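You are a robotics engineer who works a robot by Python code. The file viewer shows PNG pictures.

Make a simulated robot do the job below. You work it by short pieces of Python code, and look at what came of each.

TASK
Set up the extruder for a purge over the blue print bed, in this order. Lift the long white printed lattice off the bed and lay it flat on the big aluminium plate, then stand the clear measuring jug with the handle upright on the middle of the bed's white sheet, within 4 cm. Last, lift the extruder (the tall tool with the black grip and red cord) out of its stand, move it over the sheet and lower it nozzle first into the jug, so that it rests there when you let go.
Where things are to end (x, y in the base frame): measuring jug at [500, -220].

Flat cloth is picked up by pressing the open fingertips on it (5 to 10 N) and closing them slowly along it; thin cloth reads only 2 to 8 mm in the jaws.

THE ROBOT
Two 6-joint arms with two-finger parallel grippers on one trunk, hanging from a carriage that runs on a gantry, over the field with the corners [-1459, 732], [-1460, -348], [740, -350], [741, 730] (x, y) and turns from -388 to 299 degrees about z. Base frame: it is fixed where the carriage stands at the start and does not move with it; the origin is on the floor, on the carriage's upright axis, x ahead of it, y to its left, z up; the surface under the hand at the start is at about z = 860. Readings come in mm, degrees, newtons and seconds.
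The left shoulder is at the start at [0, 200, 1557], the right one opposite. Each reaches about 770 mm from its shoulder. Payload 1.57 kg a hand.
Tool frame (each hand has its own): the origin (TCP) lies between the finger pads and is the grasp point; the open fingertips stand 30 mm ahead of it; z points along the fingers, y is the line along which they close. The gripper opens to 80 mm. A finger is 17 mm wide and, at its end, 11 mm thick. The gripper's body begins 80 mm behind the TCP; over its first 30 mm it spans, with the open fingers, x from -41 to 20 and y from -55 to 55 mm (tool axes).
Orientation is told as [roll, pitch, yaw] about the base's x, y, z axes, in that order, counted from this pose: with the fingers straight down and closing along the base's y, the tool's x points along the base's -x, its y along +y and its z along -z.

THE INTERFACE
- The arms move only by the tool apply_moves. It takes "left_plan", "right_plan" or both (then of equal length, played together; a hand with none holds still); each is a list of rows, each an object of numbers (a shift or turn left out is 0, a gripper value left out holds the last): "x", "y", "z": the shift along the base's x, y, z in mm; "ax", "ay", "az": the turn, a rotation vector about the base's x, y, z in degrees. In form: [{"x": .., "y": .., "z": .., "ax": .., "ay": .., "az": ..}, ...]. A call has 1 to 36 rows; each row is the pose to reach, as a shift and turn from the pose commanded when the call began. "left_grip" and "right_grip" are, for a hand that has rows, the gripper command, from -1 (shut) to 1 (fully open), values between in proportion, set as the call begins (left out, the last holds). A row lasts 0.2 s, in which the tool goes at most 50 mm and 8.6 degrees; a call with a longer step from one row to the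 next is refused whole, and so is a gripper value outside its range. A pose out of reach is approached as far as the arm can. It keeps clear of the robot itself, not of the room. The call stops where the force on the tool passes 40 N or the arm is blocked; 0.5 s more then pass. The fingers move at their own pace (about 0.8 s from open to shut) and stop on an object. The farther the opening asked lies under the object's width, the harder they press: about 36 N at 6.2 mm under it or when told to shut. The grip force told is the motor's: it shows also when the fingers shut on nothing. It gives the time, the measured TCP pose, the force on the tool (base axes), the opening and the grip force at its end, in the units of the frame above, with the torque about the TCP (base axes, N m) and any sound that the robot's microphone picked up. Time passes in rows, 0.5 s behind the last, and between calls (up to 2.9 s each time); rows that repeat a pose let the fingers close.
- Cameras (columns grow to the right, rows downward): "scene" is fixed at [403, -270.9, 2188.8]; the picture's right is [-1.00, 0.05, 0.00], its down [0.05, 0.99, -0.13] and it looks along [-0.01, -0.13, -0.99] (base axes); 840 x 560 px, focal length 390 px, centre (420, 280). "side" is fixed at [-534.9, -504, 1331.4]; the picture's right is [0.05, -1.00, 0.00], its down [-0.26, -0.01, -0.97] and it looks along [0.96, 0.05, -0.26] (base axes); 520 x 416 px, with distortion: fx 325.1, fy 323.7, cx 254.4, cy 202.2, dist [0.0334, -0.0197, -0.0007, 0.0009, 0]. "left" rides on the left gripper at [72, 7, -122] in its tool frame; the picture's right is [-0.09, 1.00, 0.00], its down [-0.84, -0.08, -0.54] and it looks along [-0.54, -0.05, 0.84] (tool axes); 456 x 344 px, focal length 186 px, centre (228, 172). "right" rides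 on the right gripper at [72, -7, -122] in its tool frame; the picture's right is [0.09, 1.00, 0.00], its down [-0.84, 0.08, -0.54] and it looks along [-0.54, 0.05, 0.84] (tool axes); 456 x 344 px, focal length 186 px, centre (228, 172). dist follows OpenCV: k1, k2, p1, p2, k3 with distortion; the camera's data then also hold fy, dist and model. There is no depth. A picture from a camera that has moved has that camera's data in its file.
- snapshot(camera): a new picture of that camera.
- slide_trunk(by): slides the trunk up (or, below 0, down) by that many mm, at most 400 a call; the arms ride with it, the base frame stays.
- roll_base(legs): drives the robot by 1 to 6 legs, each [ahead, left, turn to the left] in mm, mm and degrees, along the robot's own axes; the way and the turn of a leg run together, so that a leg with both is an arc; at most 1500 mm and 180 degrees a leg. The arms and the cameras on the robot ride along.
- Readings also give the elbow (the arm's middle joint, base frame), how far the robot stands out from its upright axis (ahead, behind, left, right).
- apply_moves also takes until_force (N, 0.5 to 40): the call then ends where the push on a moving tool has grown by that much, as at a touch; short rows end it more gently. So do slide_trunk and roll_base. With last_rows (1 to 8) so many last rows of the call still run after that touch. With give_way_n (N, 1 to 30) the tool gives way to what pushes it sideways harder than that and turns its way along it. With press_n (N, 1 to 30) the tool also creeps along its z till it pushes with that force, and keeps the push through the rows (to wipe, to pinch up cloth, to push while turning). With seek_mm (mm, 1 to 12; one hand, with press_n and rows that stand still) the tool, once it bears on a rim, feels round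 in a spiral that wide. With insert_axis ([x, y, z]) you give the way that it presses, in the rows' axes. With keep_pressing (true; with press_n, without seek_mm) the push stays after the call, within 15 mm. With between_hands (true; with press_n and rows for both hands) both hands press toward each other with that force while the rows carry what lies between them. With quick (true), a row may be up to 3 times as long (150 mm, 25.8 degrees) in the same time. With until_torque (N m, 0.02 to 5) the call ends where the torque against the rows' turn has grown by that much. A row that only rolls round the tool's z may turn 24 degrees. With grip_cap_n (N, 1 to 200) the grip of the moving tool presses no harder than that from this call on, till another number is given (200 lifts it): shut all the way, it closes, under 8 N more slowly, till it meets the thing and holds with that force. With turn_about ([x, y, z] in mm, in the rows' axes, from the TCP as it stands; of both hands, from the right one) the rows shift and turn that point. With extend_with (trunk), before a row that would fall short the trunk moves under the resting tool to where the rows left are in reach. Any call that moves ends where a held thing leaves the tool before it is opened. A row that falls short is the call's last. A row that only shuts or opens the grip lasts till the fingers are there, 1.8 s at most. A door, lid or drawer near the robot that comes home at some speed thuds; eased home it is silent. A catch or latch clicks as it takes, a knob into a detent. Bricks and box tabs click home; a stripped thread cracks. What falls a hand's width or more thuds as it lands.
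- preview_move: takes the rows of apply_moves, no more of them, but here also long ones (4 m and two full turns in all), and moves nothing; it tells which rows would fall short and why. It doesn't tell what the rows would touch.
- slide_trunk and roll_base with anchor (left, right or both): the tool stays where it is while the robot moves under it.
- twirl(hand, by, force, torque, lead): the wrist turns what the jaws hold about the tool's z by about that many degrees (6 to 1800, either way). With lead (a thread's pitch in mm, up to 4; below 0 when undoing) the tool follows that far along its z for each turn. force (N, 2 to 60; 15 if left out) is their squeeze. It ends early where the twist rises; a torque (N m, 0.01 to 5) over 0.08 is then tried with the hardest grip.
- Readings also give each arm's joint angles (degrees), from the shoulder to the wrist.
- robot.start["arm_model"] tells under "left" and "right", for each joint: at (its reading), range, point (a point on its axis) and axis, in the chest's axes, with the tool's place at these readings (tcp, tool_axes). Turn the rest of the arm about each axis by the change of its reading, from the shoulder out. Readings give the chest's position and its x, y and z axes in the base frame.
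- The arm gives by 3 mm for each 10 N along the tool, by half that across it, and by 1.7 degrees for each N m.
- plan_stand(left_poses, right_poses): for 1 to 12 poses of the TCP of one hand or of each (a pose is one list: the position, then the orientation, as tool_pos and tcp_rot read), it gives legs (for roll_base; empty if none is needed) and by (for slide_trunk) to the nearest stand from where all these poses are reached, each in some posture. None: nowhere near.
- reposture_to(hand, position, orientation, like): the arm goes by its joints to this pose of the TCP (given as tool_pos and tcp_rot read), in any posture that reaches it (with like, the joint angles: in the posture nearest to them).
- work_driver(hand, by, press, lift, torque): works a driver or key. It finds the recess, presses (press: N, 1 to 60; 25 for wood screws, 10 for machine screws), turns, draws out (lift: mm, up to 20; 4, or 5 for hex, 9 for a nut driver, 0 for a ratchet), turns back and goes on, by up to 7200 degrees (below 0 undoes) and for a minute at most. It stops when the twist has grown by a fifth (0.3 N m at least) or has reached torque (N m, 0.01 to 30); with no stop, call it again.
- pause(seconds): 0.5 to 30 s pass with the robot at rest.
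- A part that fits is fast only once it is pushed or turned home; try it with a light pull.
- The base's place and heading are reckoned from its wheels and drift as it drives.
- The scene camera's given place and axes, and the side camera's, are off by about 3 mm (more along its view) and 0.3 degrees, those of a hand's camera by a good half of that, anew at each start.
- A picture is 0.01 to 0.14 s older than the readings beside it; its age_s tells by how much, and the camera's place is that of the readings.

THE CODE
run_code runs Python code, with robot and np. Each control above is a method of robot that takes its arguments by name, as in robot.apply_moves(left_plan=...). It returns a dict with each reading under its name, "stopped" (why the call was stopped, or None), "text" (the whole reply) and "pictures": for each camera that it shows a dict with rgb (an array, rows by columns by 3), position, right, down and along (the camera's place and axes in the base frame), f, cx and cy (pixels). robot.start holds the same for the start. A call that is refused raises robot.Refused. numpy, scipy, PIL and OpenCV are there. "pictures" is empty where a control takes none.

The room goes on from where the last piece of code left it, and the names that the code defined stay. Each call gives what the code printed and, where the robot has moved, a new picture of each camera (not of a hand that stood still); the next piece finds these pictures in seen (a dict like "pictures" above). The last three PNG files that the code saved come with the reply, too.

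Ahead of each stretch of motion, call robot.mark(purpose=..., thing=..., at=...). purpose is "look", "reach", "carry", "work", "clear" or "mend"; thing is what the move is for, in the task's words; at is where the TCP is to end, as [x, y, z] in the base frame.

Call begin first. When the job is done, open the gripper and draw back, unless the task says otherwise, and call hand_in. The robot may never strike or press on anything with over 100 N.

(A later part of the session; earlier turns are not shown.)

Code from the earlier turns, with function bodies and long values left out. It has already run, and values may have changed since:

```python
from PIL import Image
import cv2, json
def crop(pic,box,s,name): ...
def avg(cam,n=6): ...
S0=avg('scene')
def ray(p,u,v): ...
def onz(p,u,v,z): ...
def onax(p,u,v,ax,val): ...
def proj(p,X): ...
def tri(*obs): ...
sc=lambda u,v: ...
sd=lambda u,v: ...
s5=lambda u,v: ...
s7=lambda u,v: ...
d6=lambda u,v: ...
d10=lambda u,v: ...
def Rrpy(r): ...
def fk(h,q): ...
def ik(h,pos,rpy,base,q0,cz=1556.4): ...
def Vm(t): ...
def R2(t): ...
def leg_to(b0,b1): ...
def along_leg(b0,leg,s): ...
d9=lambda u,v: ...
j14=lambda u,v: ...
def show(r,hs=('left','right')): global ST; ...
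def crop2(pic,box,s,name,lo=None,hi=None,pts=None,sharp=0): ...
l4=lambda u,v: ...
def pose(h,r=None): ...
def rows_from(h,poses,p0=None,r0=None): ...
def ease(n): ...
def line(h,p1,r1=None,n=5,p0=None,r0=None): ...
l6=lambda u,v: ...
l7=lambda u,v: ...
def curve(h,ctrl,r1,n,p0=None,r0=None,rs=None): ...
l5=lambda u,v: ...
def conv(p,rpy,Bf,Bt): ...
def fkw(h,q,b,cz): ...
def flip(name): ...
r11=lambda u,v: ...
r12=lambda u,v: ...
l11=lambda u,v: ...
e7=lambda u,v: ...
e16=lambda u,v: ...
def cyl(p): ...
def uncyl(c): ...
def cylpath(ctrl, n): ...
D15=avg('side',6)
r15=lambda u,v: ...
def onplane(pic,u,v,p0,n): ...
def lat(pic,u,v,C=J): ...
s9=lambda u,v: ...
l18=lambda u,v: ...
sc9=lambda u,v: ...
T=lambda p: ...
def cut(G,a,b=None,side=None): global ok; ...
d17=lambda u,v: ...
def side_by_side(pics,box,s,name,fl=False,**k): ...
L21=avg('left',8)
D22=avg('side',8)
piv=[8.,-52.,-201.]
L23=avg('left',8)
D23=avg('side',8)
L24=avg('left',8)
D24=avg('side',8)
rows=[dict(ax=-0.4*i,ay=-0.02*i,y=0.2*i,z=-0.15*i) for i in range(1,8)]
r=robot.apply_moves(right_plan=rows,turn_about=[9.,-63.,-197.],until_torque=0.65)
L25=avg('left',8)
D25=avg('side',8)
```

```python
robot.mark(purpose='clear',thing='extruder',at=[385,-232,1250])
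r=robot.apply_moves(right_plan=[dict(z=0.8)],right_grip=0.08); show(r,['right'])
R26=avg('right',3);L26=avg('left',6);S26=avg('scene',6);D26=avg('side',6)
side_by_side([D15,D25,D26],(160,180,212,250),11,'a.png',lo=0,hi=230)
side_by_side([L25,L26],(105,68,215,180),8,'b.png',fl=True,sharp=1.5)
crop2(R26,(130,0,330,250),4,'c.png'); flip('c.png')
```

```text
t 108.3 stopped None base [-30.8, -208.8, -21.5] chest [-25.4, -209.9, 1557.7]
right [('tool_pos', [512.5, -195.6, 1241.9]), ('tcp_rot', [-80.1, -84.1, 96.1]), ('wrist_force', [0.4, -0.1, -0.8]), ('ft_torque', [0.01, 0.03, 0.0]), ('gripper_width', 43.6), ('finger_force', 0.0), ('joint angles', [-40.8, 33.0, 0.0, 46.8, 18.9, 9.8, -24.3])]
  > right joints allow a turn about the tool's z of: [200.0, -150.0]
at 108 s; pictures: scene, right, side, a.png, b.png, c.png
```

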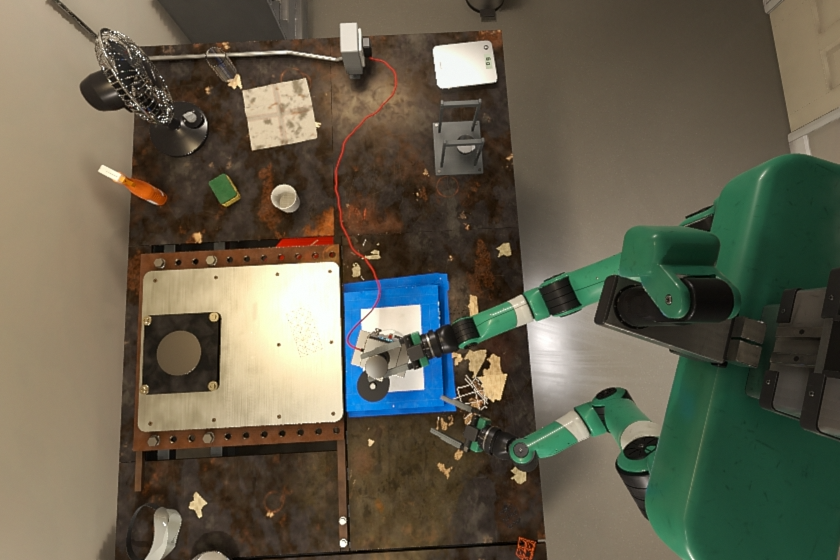

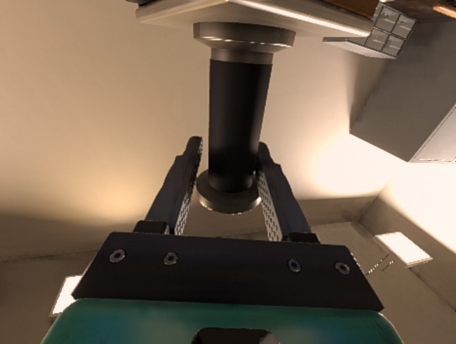

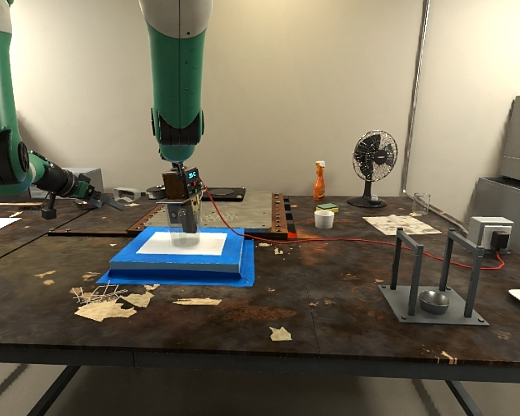

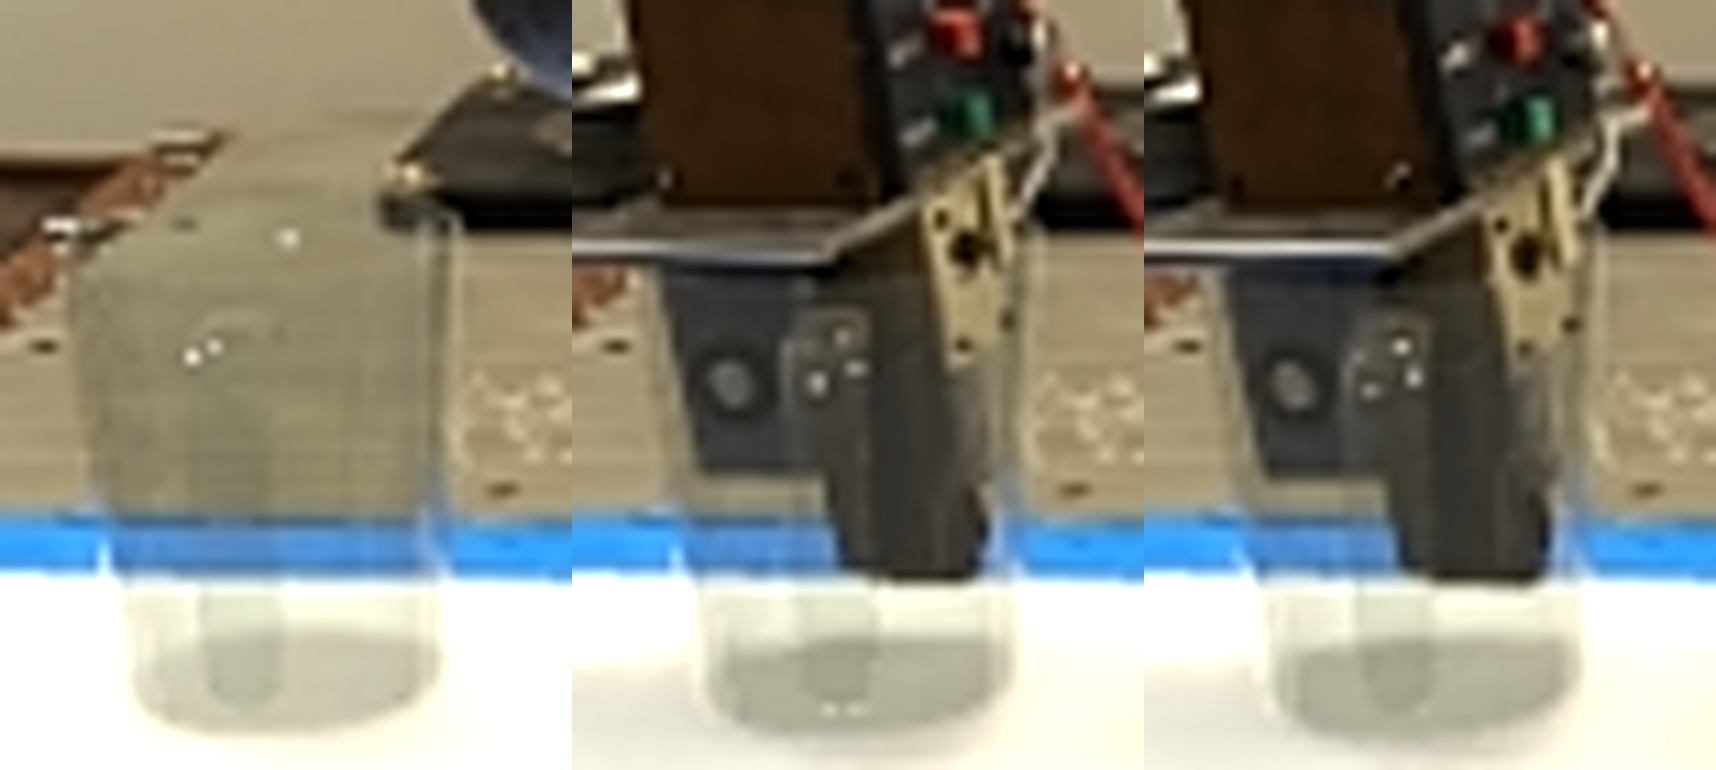

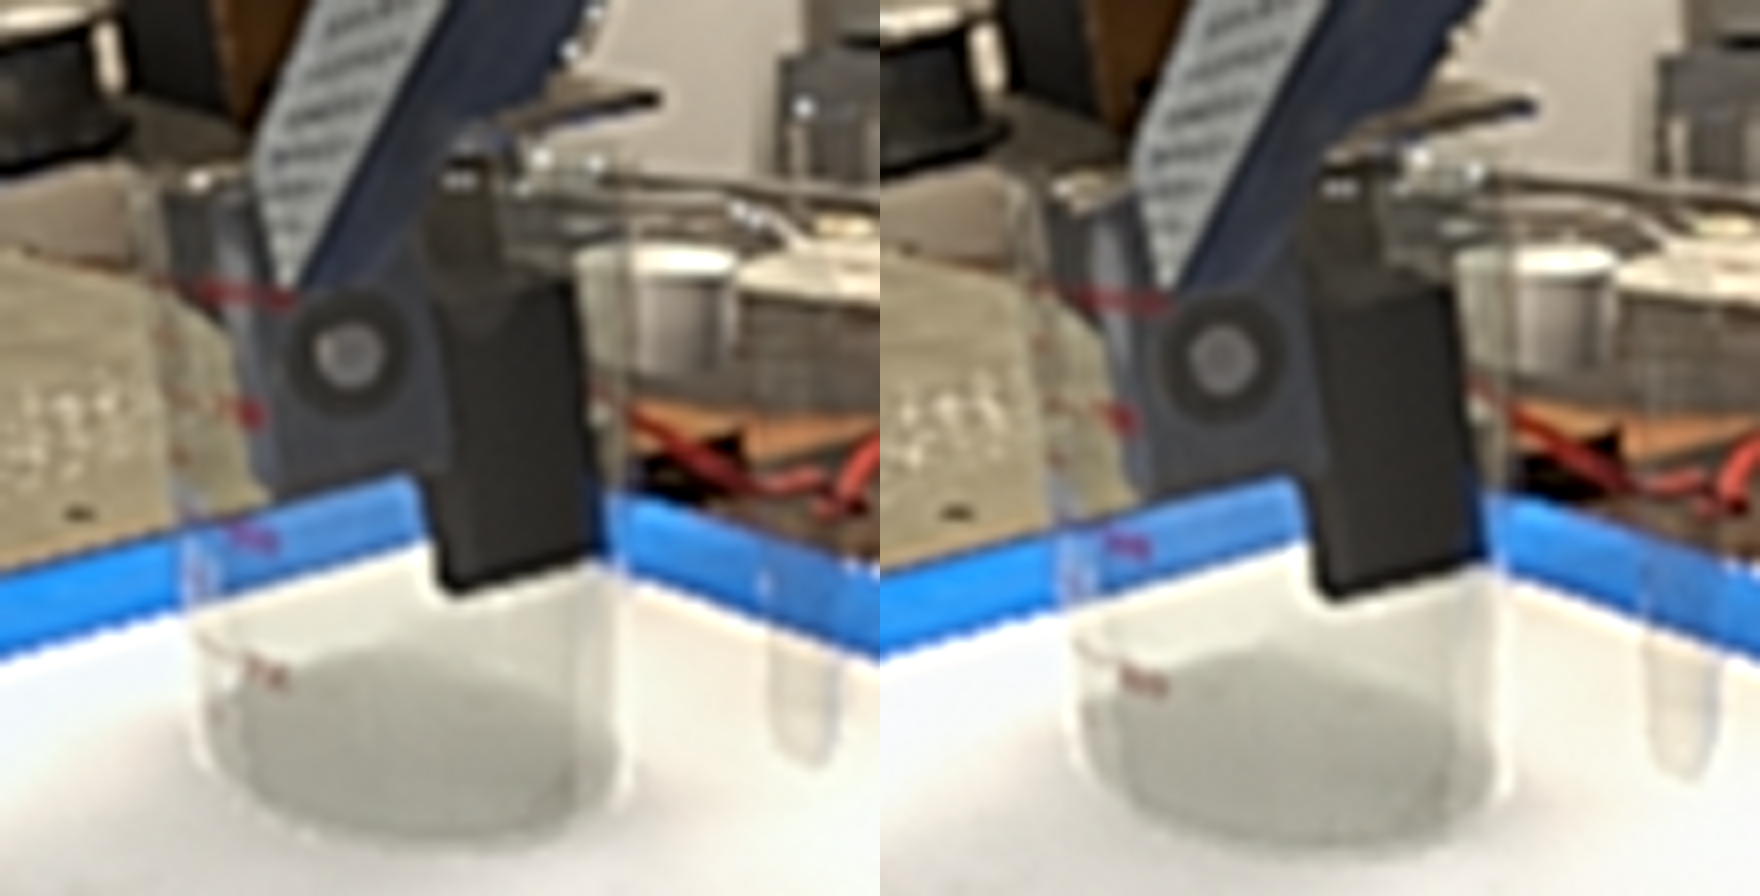

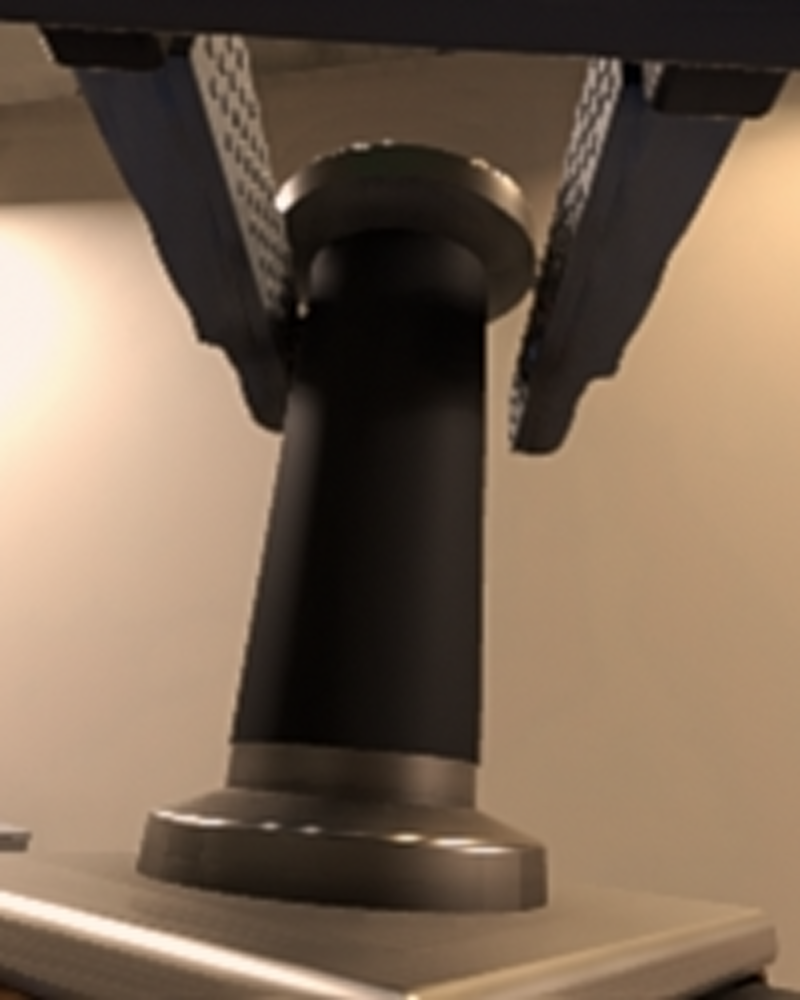

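```python
r=robot.apply_moves(right_plan=[dict(z=0)],right_grip=1); show(r,['right'])
R27=avg('right',3);L27=avg('left',6);S27=avg('scene',6);D27=avg('side',6)
R27b=avg('right',3)
side_by_side([R26,R27,R27b],(150,0,310,230),3,'c.png',fl=True)
side_by_side([L26,L27],(105,68,215,180),8,'b.png',fl=True,sharp=1.5)
```

```text
t 109.0 stopped None base [-30.8, -208.8, -21.5] chest [-25.4, -209.9, 1557.7]
right [('tool_pos', [512.5, -195.6, 1241.8]), ('tcp_rot', [-80.3, -84.2, 96.2]), ('wrist_force', [1.3, 0.3, 0.1]), ('ft_torque', [0.0, -0.01, 0.0]), ('gripper_width', 79.8), ('finger_force', 0.0), ('joint angles', [-40.8, 33.0, 0.0, 46.7, 18.9, 9.8, -24.3])]
  > right joints allow a turn about the tool's z of: [200.0, -150.0]
at 109 s; pictures: scene, right, side, c.png, b.png
```

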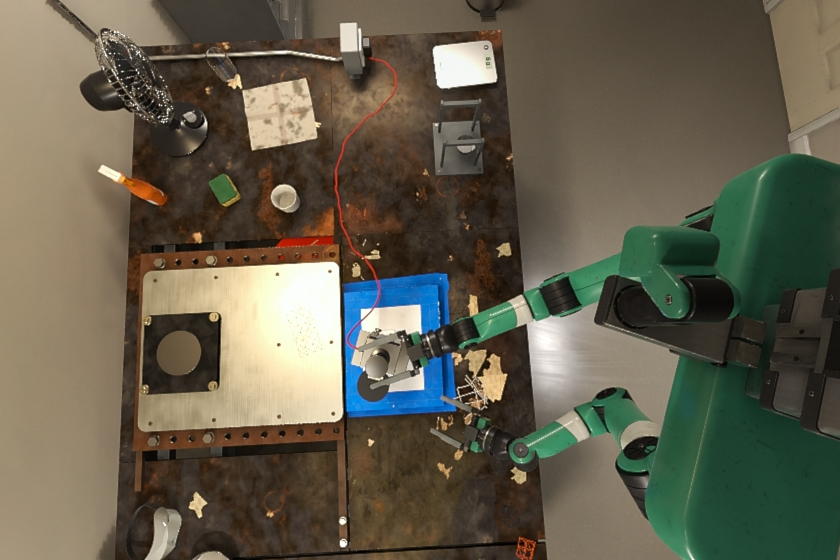

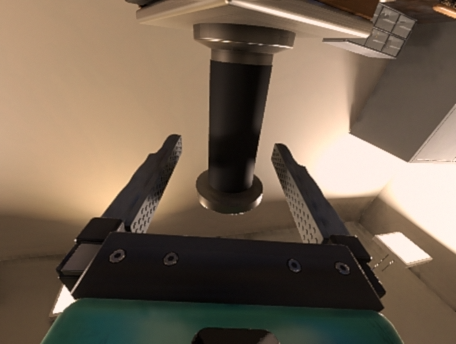

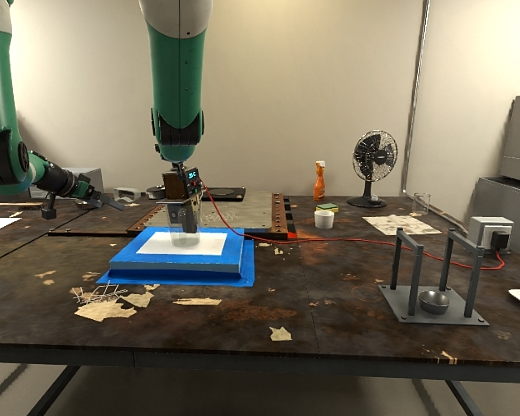

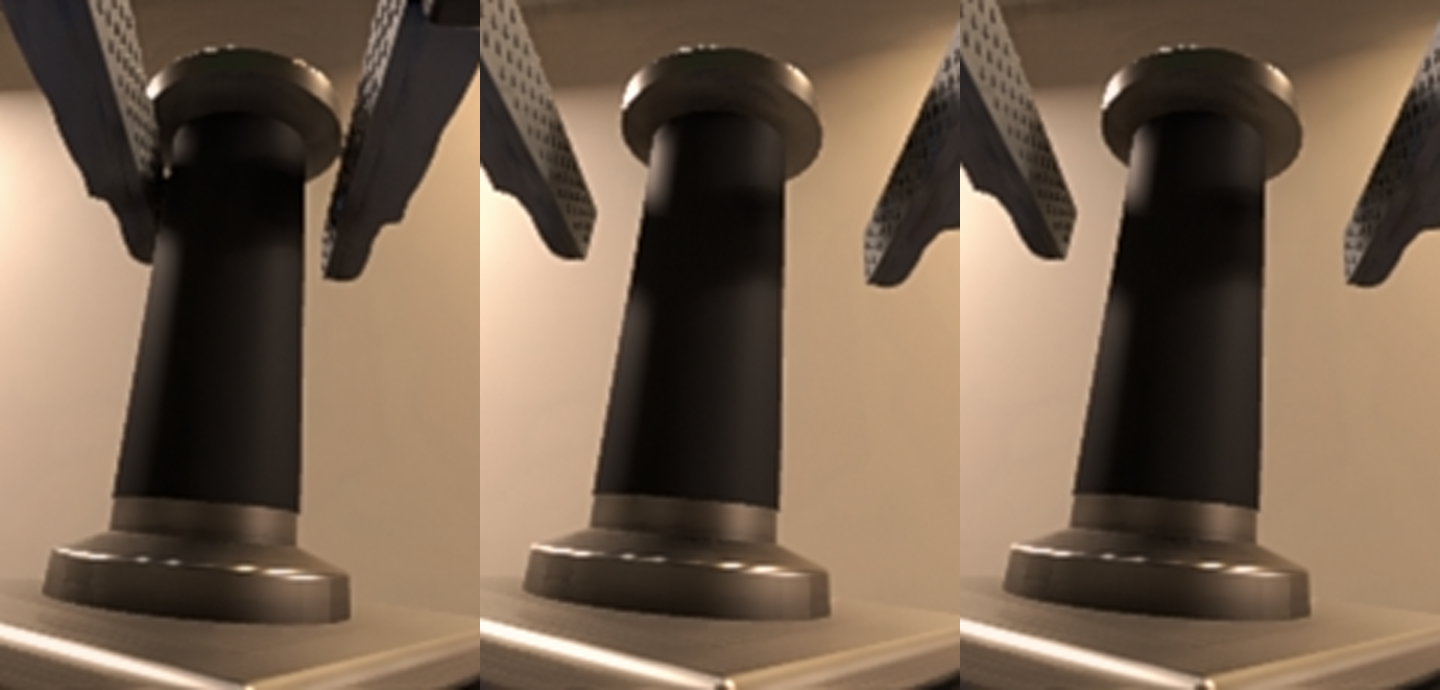

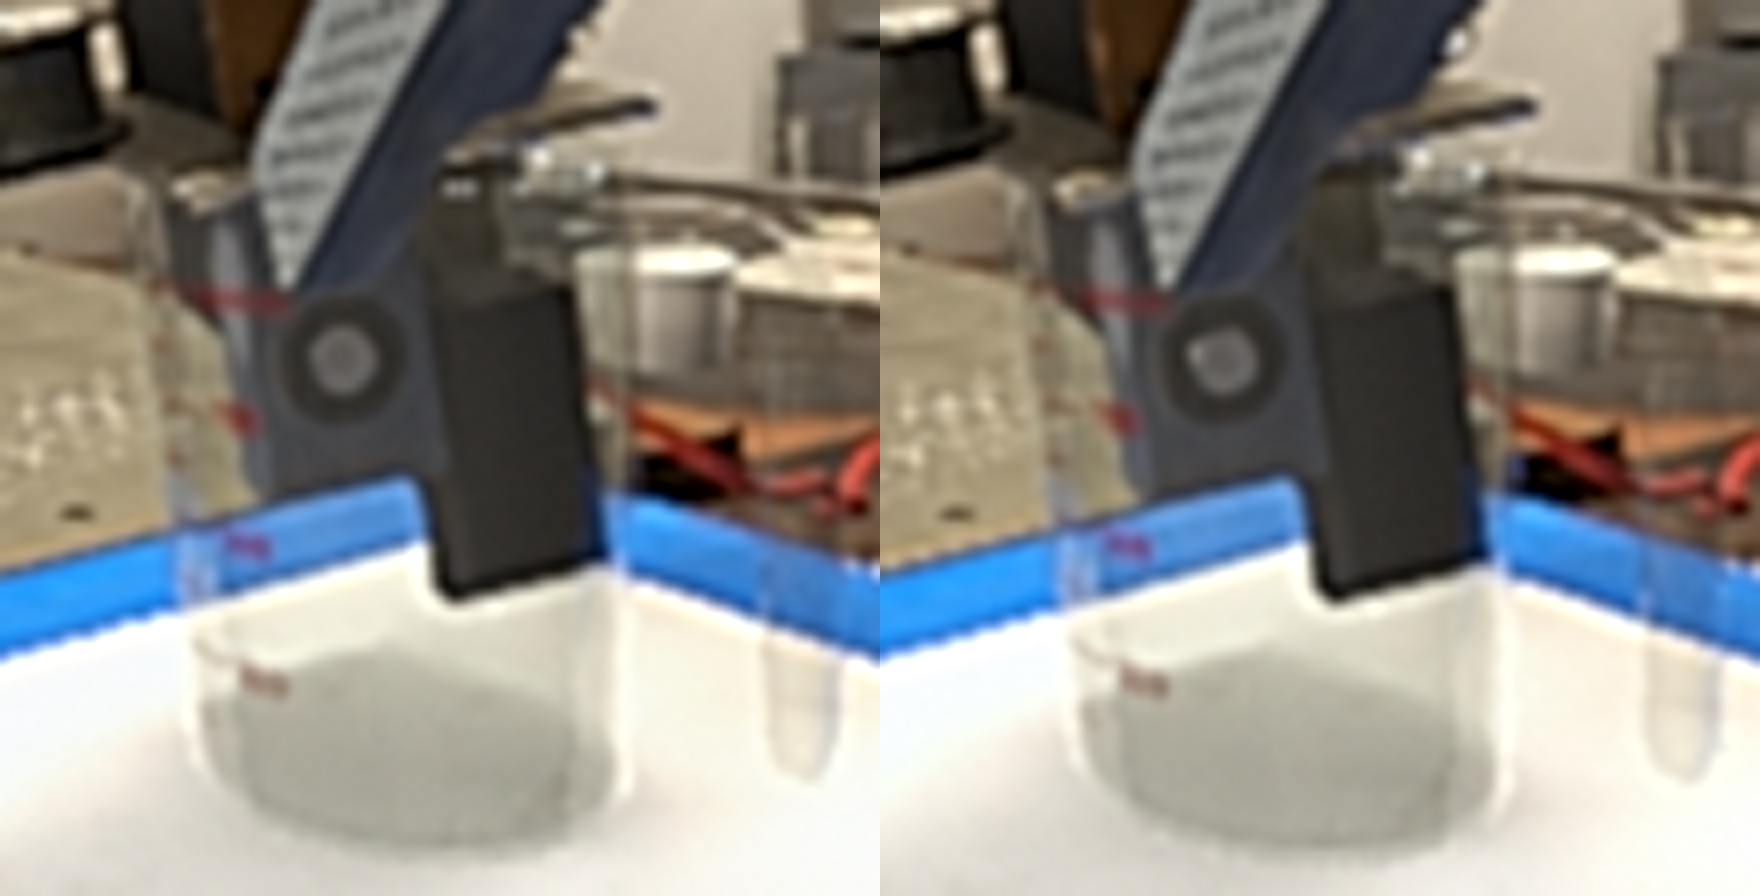

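```python
c0=cyl(ST['right_tool_pos']); print(c0)
ps=curve('right',[uncyl([c0[0]-150,c0[1],1242])],(0,-90,c0[1]),9,rs=lambda s:s*2)
rows=rows_from('right',ps)
pv=robot.preview_move(right_plan=rows)['text']; print(pv)
if 'every row' in pv:
    robot.mark(purpose='clear',thing='extruder',at=[float(v) for v in ps[-1][0]])
    r=robot.apply_moves(right_plan=rows); show(r)
L28=avg('left',6);R28=avg('right',4)
r=robot.pause(seconds=4); show(r,[])
L29=avg('left',6);R29=avg('right',4);S29=avg('scene',6);D29=avg('side',6)
g_=lambda p,b:np.asarray(p['rgb'],np.float32).mean(2)[b[1]:b[3],b[0]:b[2]].copy()
print('drift px',cv2.phaseCorrelate(g_(R28,(170,0,300,140)),g_(R29,(170,0,300,140))),cv2.phaseCorrelate(g_(L27,(190,140,260,230)),g_(L29,(190,140,260,230))))
crop2(D29,(130,140,280,270),8,'a.png')
crop2(S29,(260,270,470,440),6,'b.png')
d=np.abs(S29['rgb']-S0['rgb']).max(2); Image.fromarray(np.clip(d*3,0,255).astype(np.uint8)).save('c.png')
```

```text
[ 643.    18.  1241.8]
every row is in reach
t 111.5 stopped None base [-30.8, -208.8, -21.5] chest [-25.4, -209.9, 1557.7]
left [('tool_pos', [346.2, -29.1, 1089.2]), ('tcp_rot', [-0.1, -55.1, -21.3]), ('wrist_force', [0.6, 0.0, -1.4]), ('ft_torque', [0.0, -0.02, 0.01]), ('gripper_width', 80.1), ('finger_force', 0.0), ('joint angles', [47.5, -23.8, 0.0, 110.0, 48.4, -53.6, -65.5])]
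right [('tool_pos', [366.8, -239.9, 1241.8]), ('tcp_rot', [-138.8, -89.7, 157.0]), ('wrist_force', [-1.4, 0.1, -0.5]), ('ft_torque', [-0.05, 0.0, 0.0]), ('gripper_width', 79.8), ('finger_force', 0.0), ('joint angles', [-39.9, -0.8, 0.0, 96.0, 1.7, -5.0, -1.9])]
  > right joints allow a turn about the tool's z of: [180.0, -180.0]
t 115.5 stopped None base [-30.8, -208.8, -21.5] chest [-25.4, -209.9, 1557.7]
drift px ((0.6190638809108862, -0.15216940238560994), 1.003910497039434) ((-0.028243855751775016, -0.04874213282456452), 1.0016741037368775)
at 116 s; pictures: scene, right, side, a.png, b.png, c.png
```

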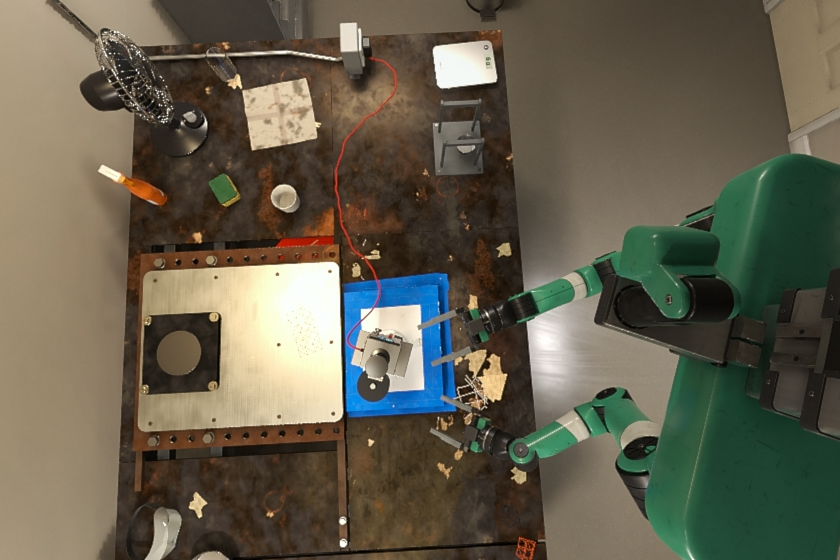

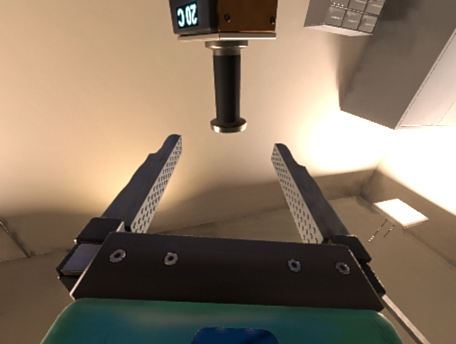

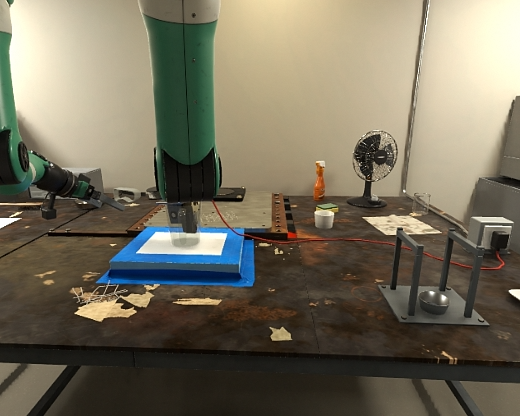

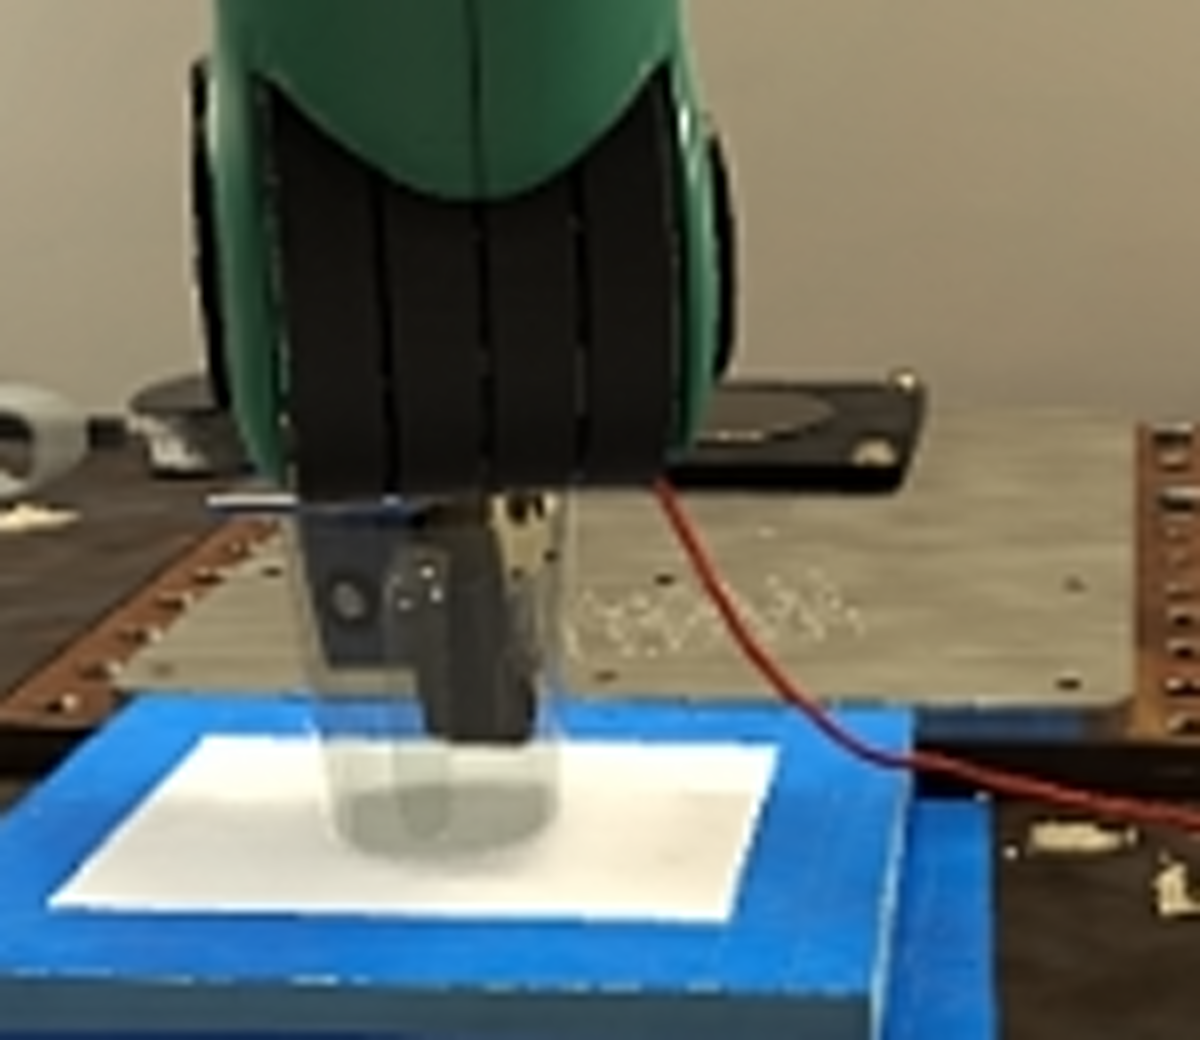

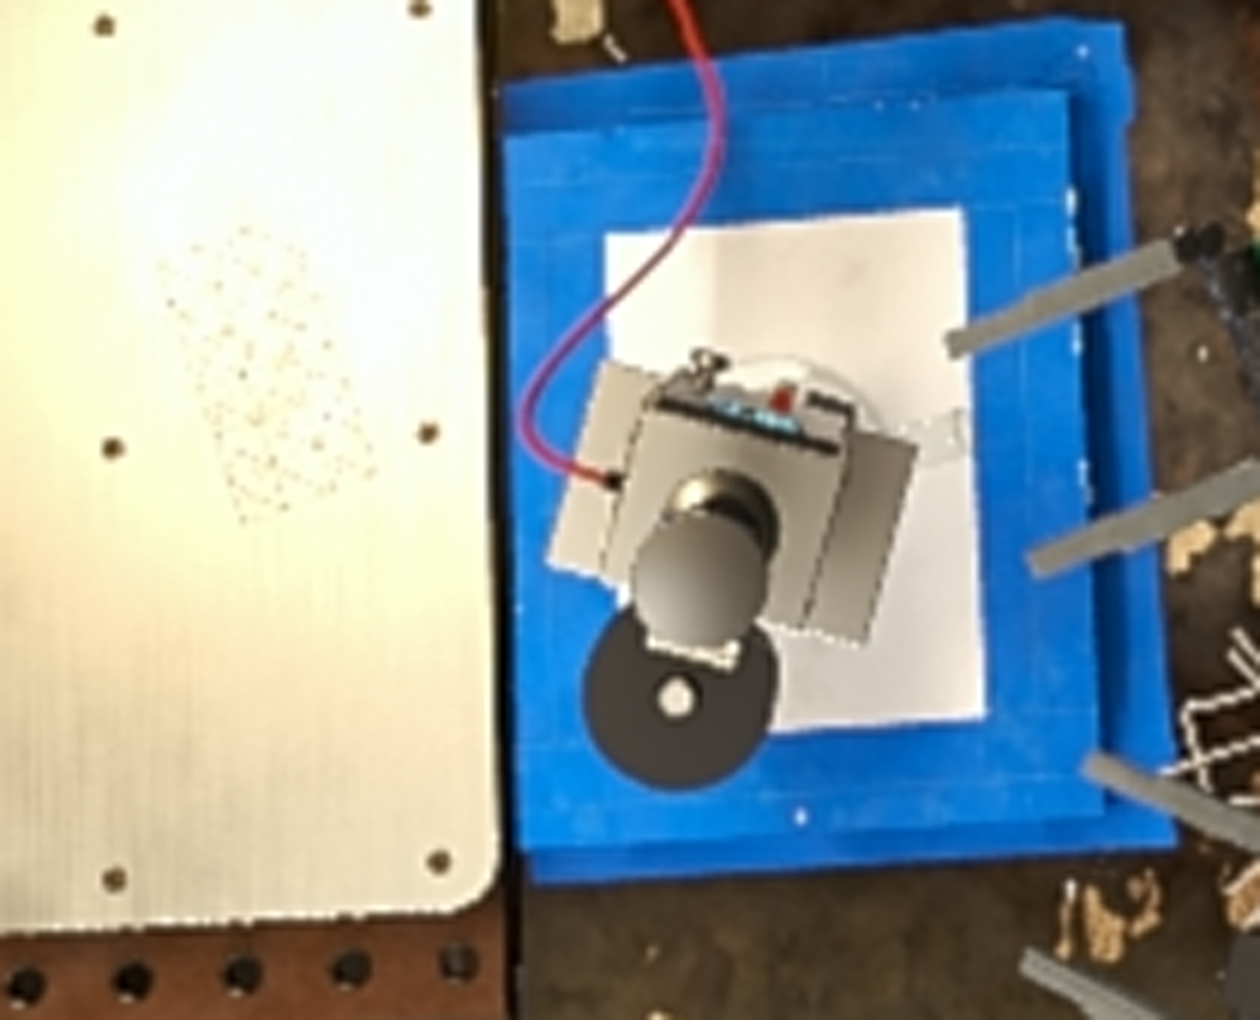

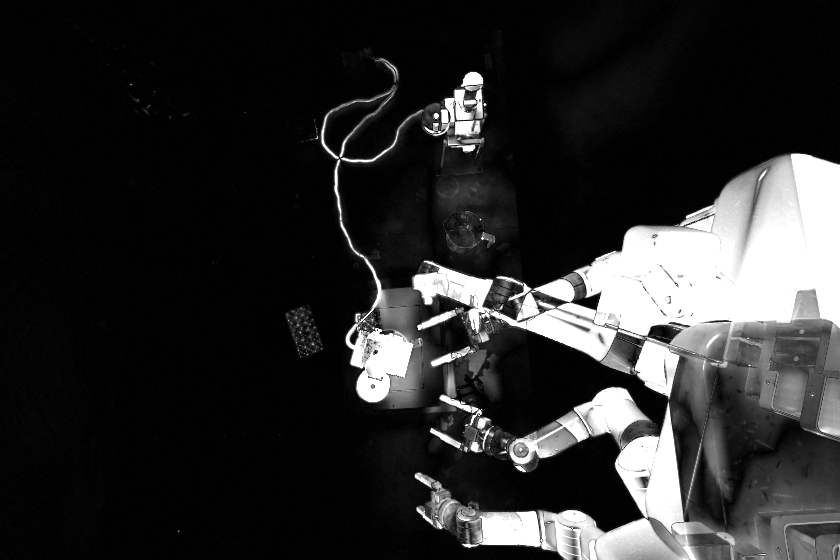

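```python
print('jug base',tri((D29,130+444/8,140+820/8),(L29,215-412/8,180-745/8)), 'side only',onz(D29,130+444/8,140+820/8,911))
cap=tri((S29,260+700/6,270+578/6),(R29,228.5,127)); print('cap',cap)
```

```text
jug base (array([ 489.3, -217. ,  911.7]), [1.1, 1.1]) side only [ 488.1 -216.9  911. ]
cap (array([ 507.6, -192. , 1265.9]), [0.7, 0.7])
at 116 s; pictures: none, as the robot has not moved
```

Request:
hand_in()

```text
Handed in.
```

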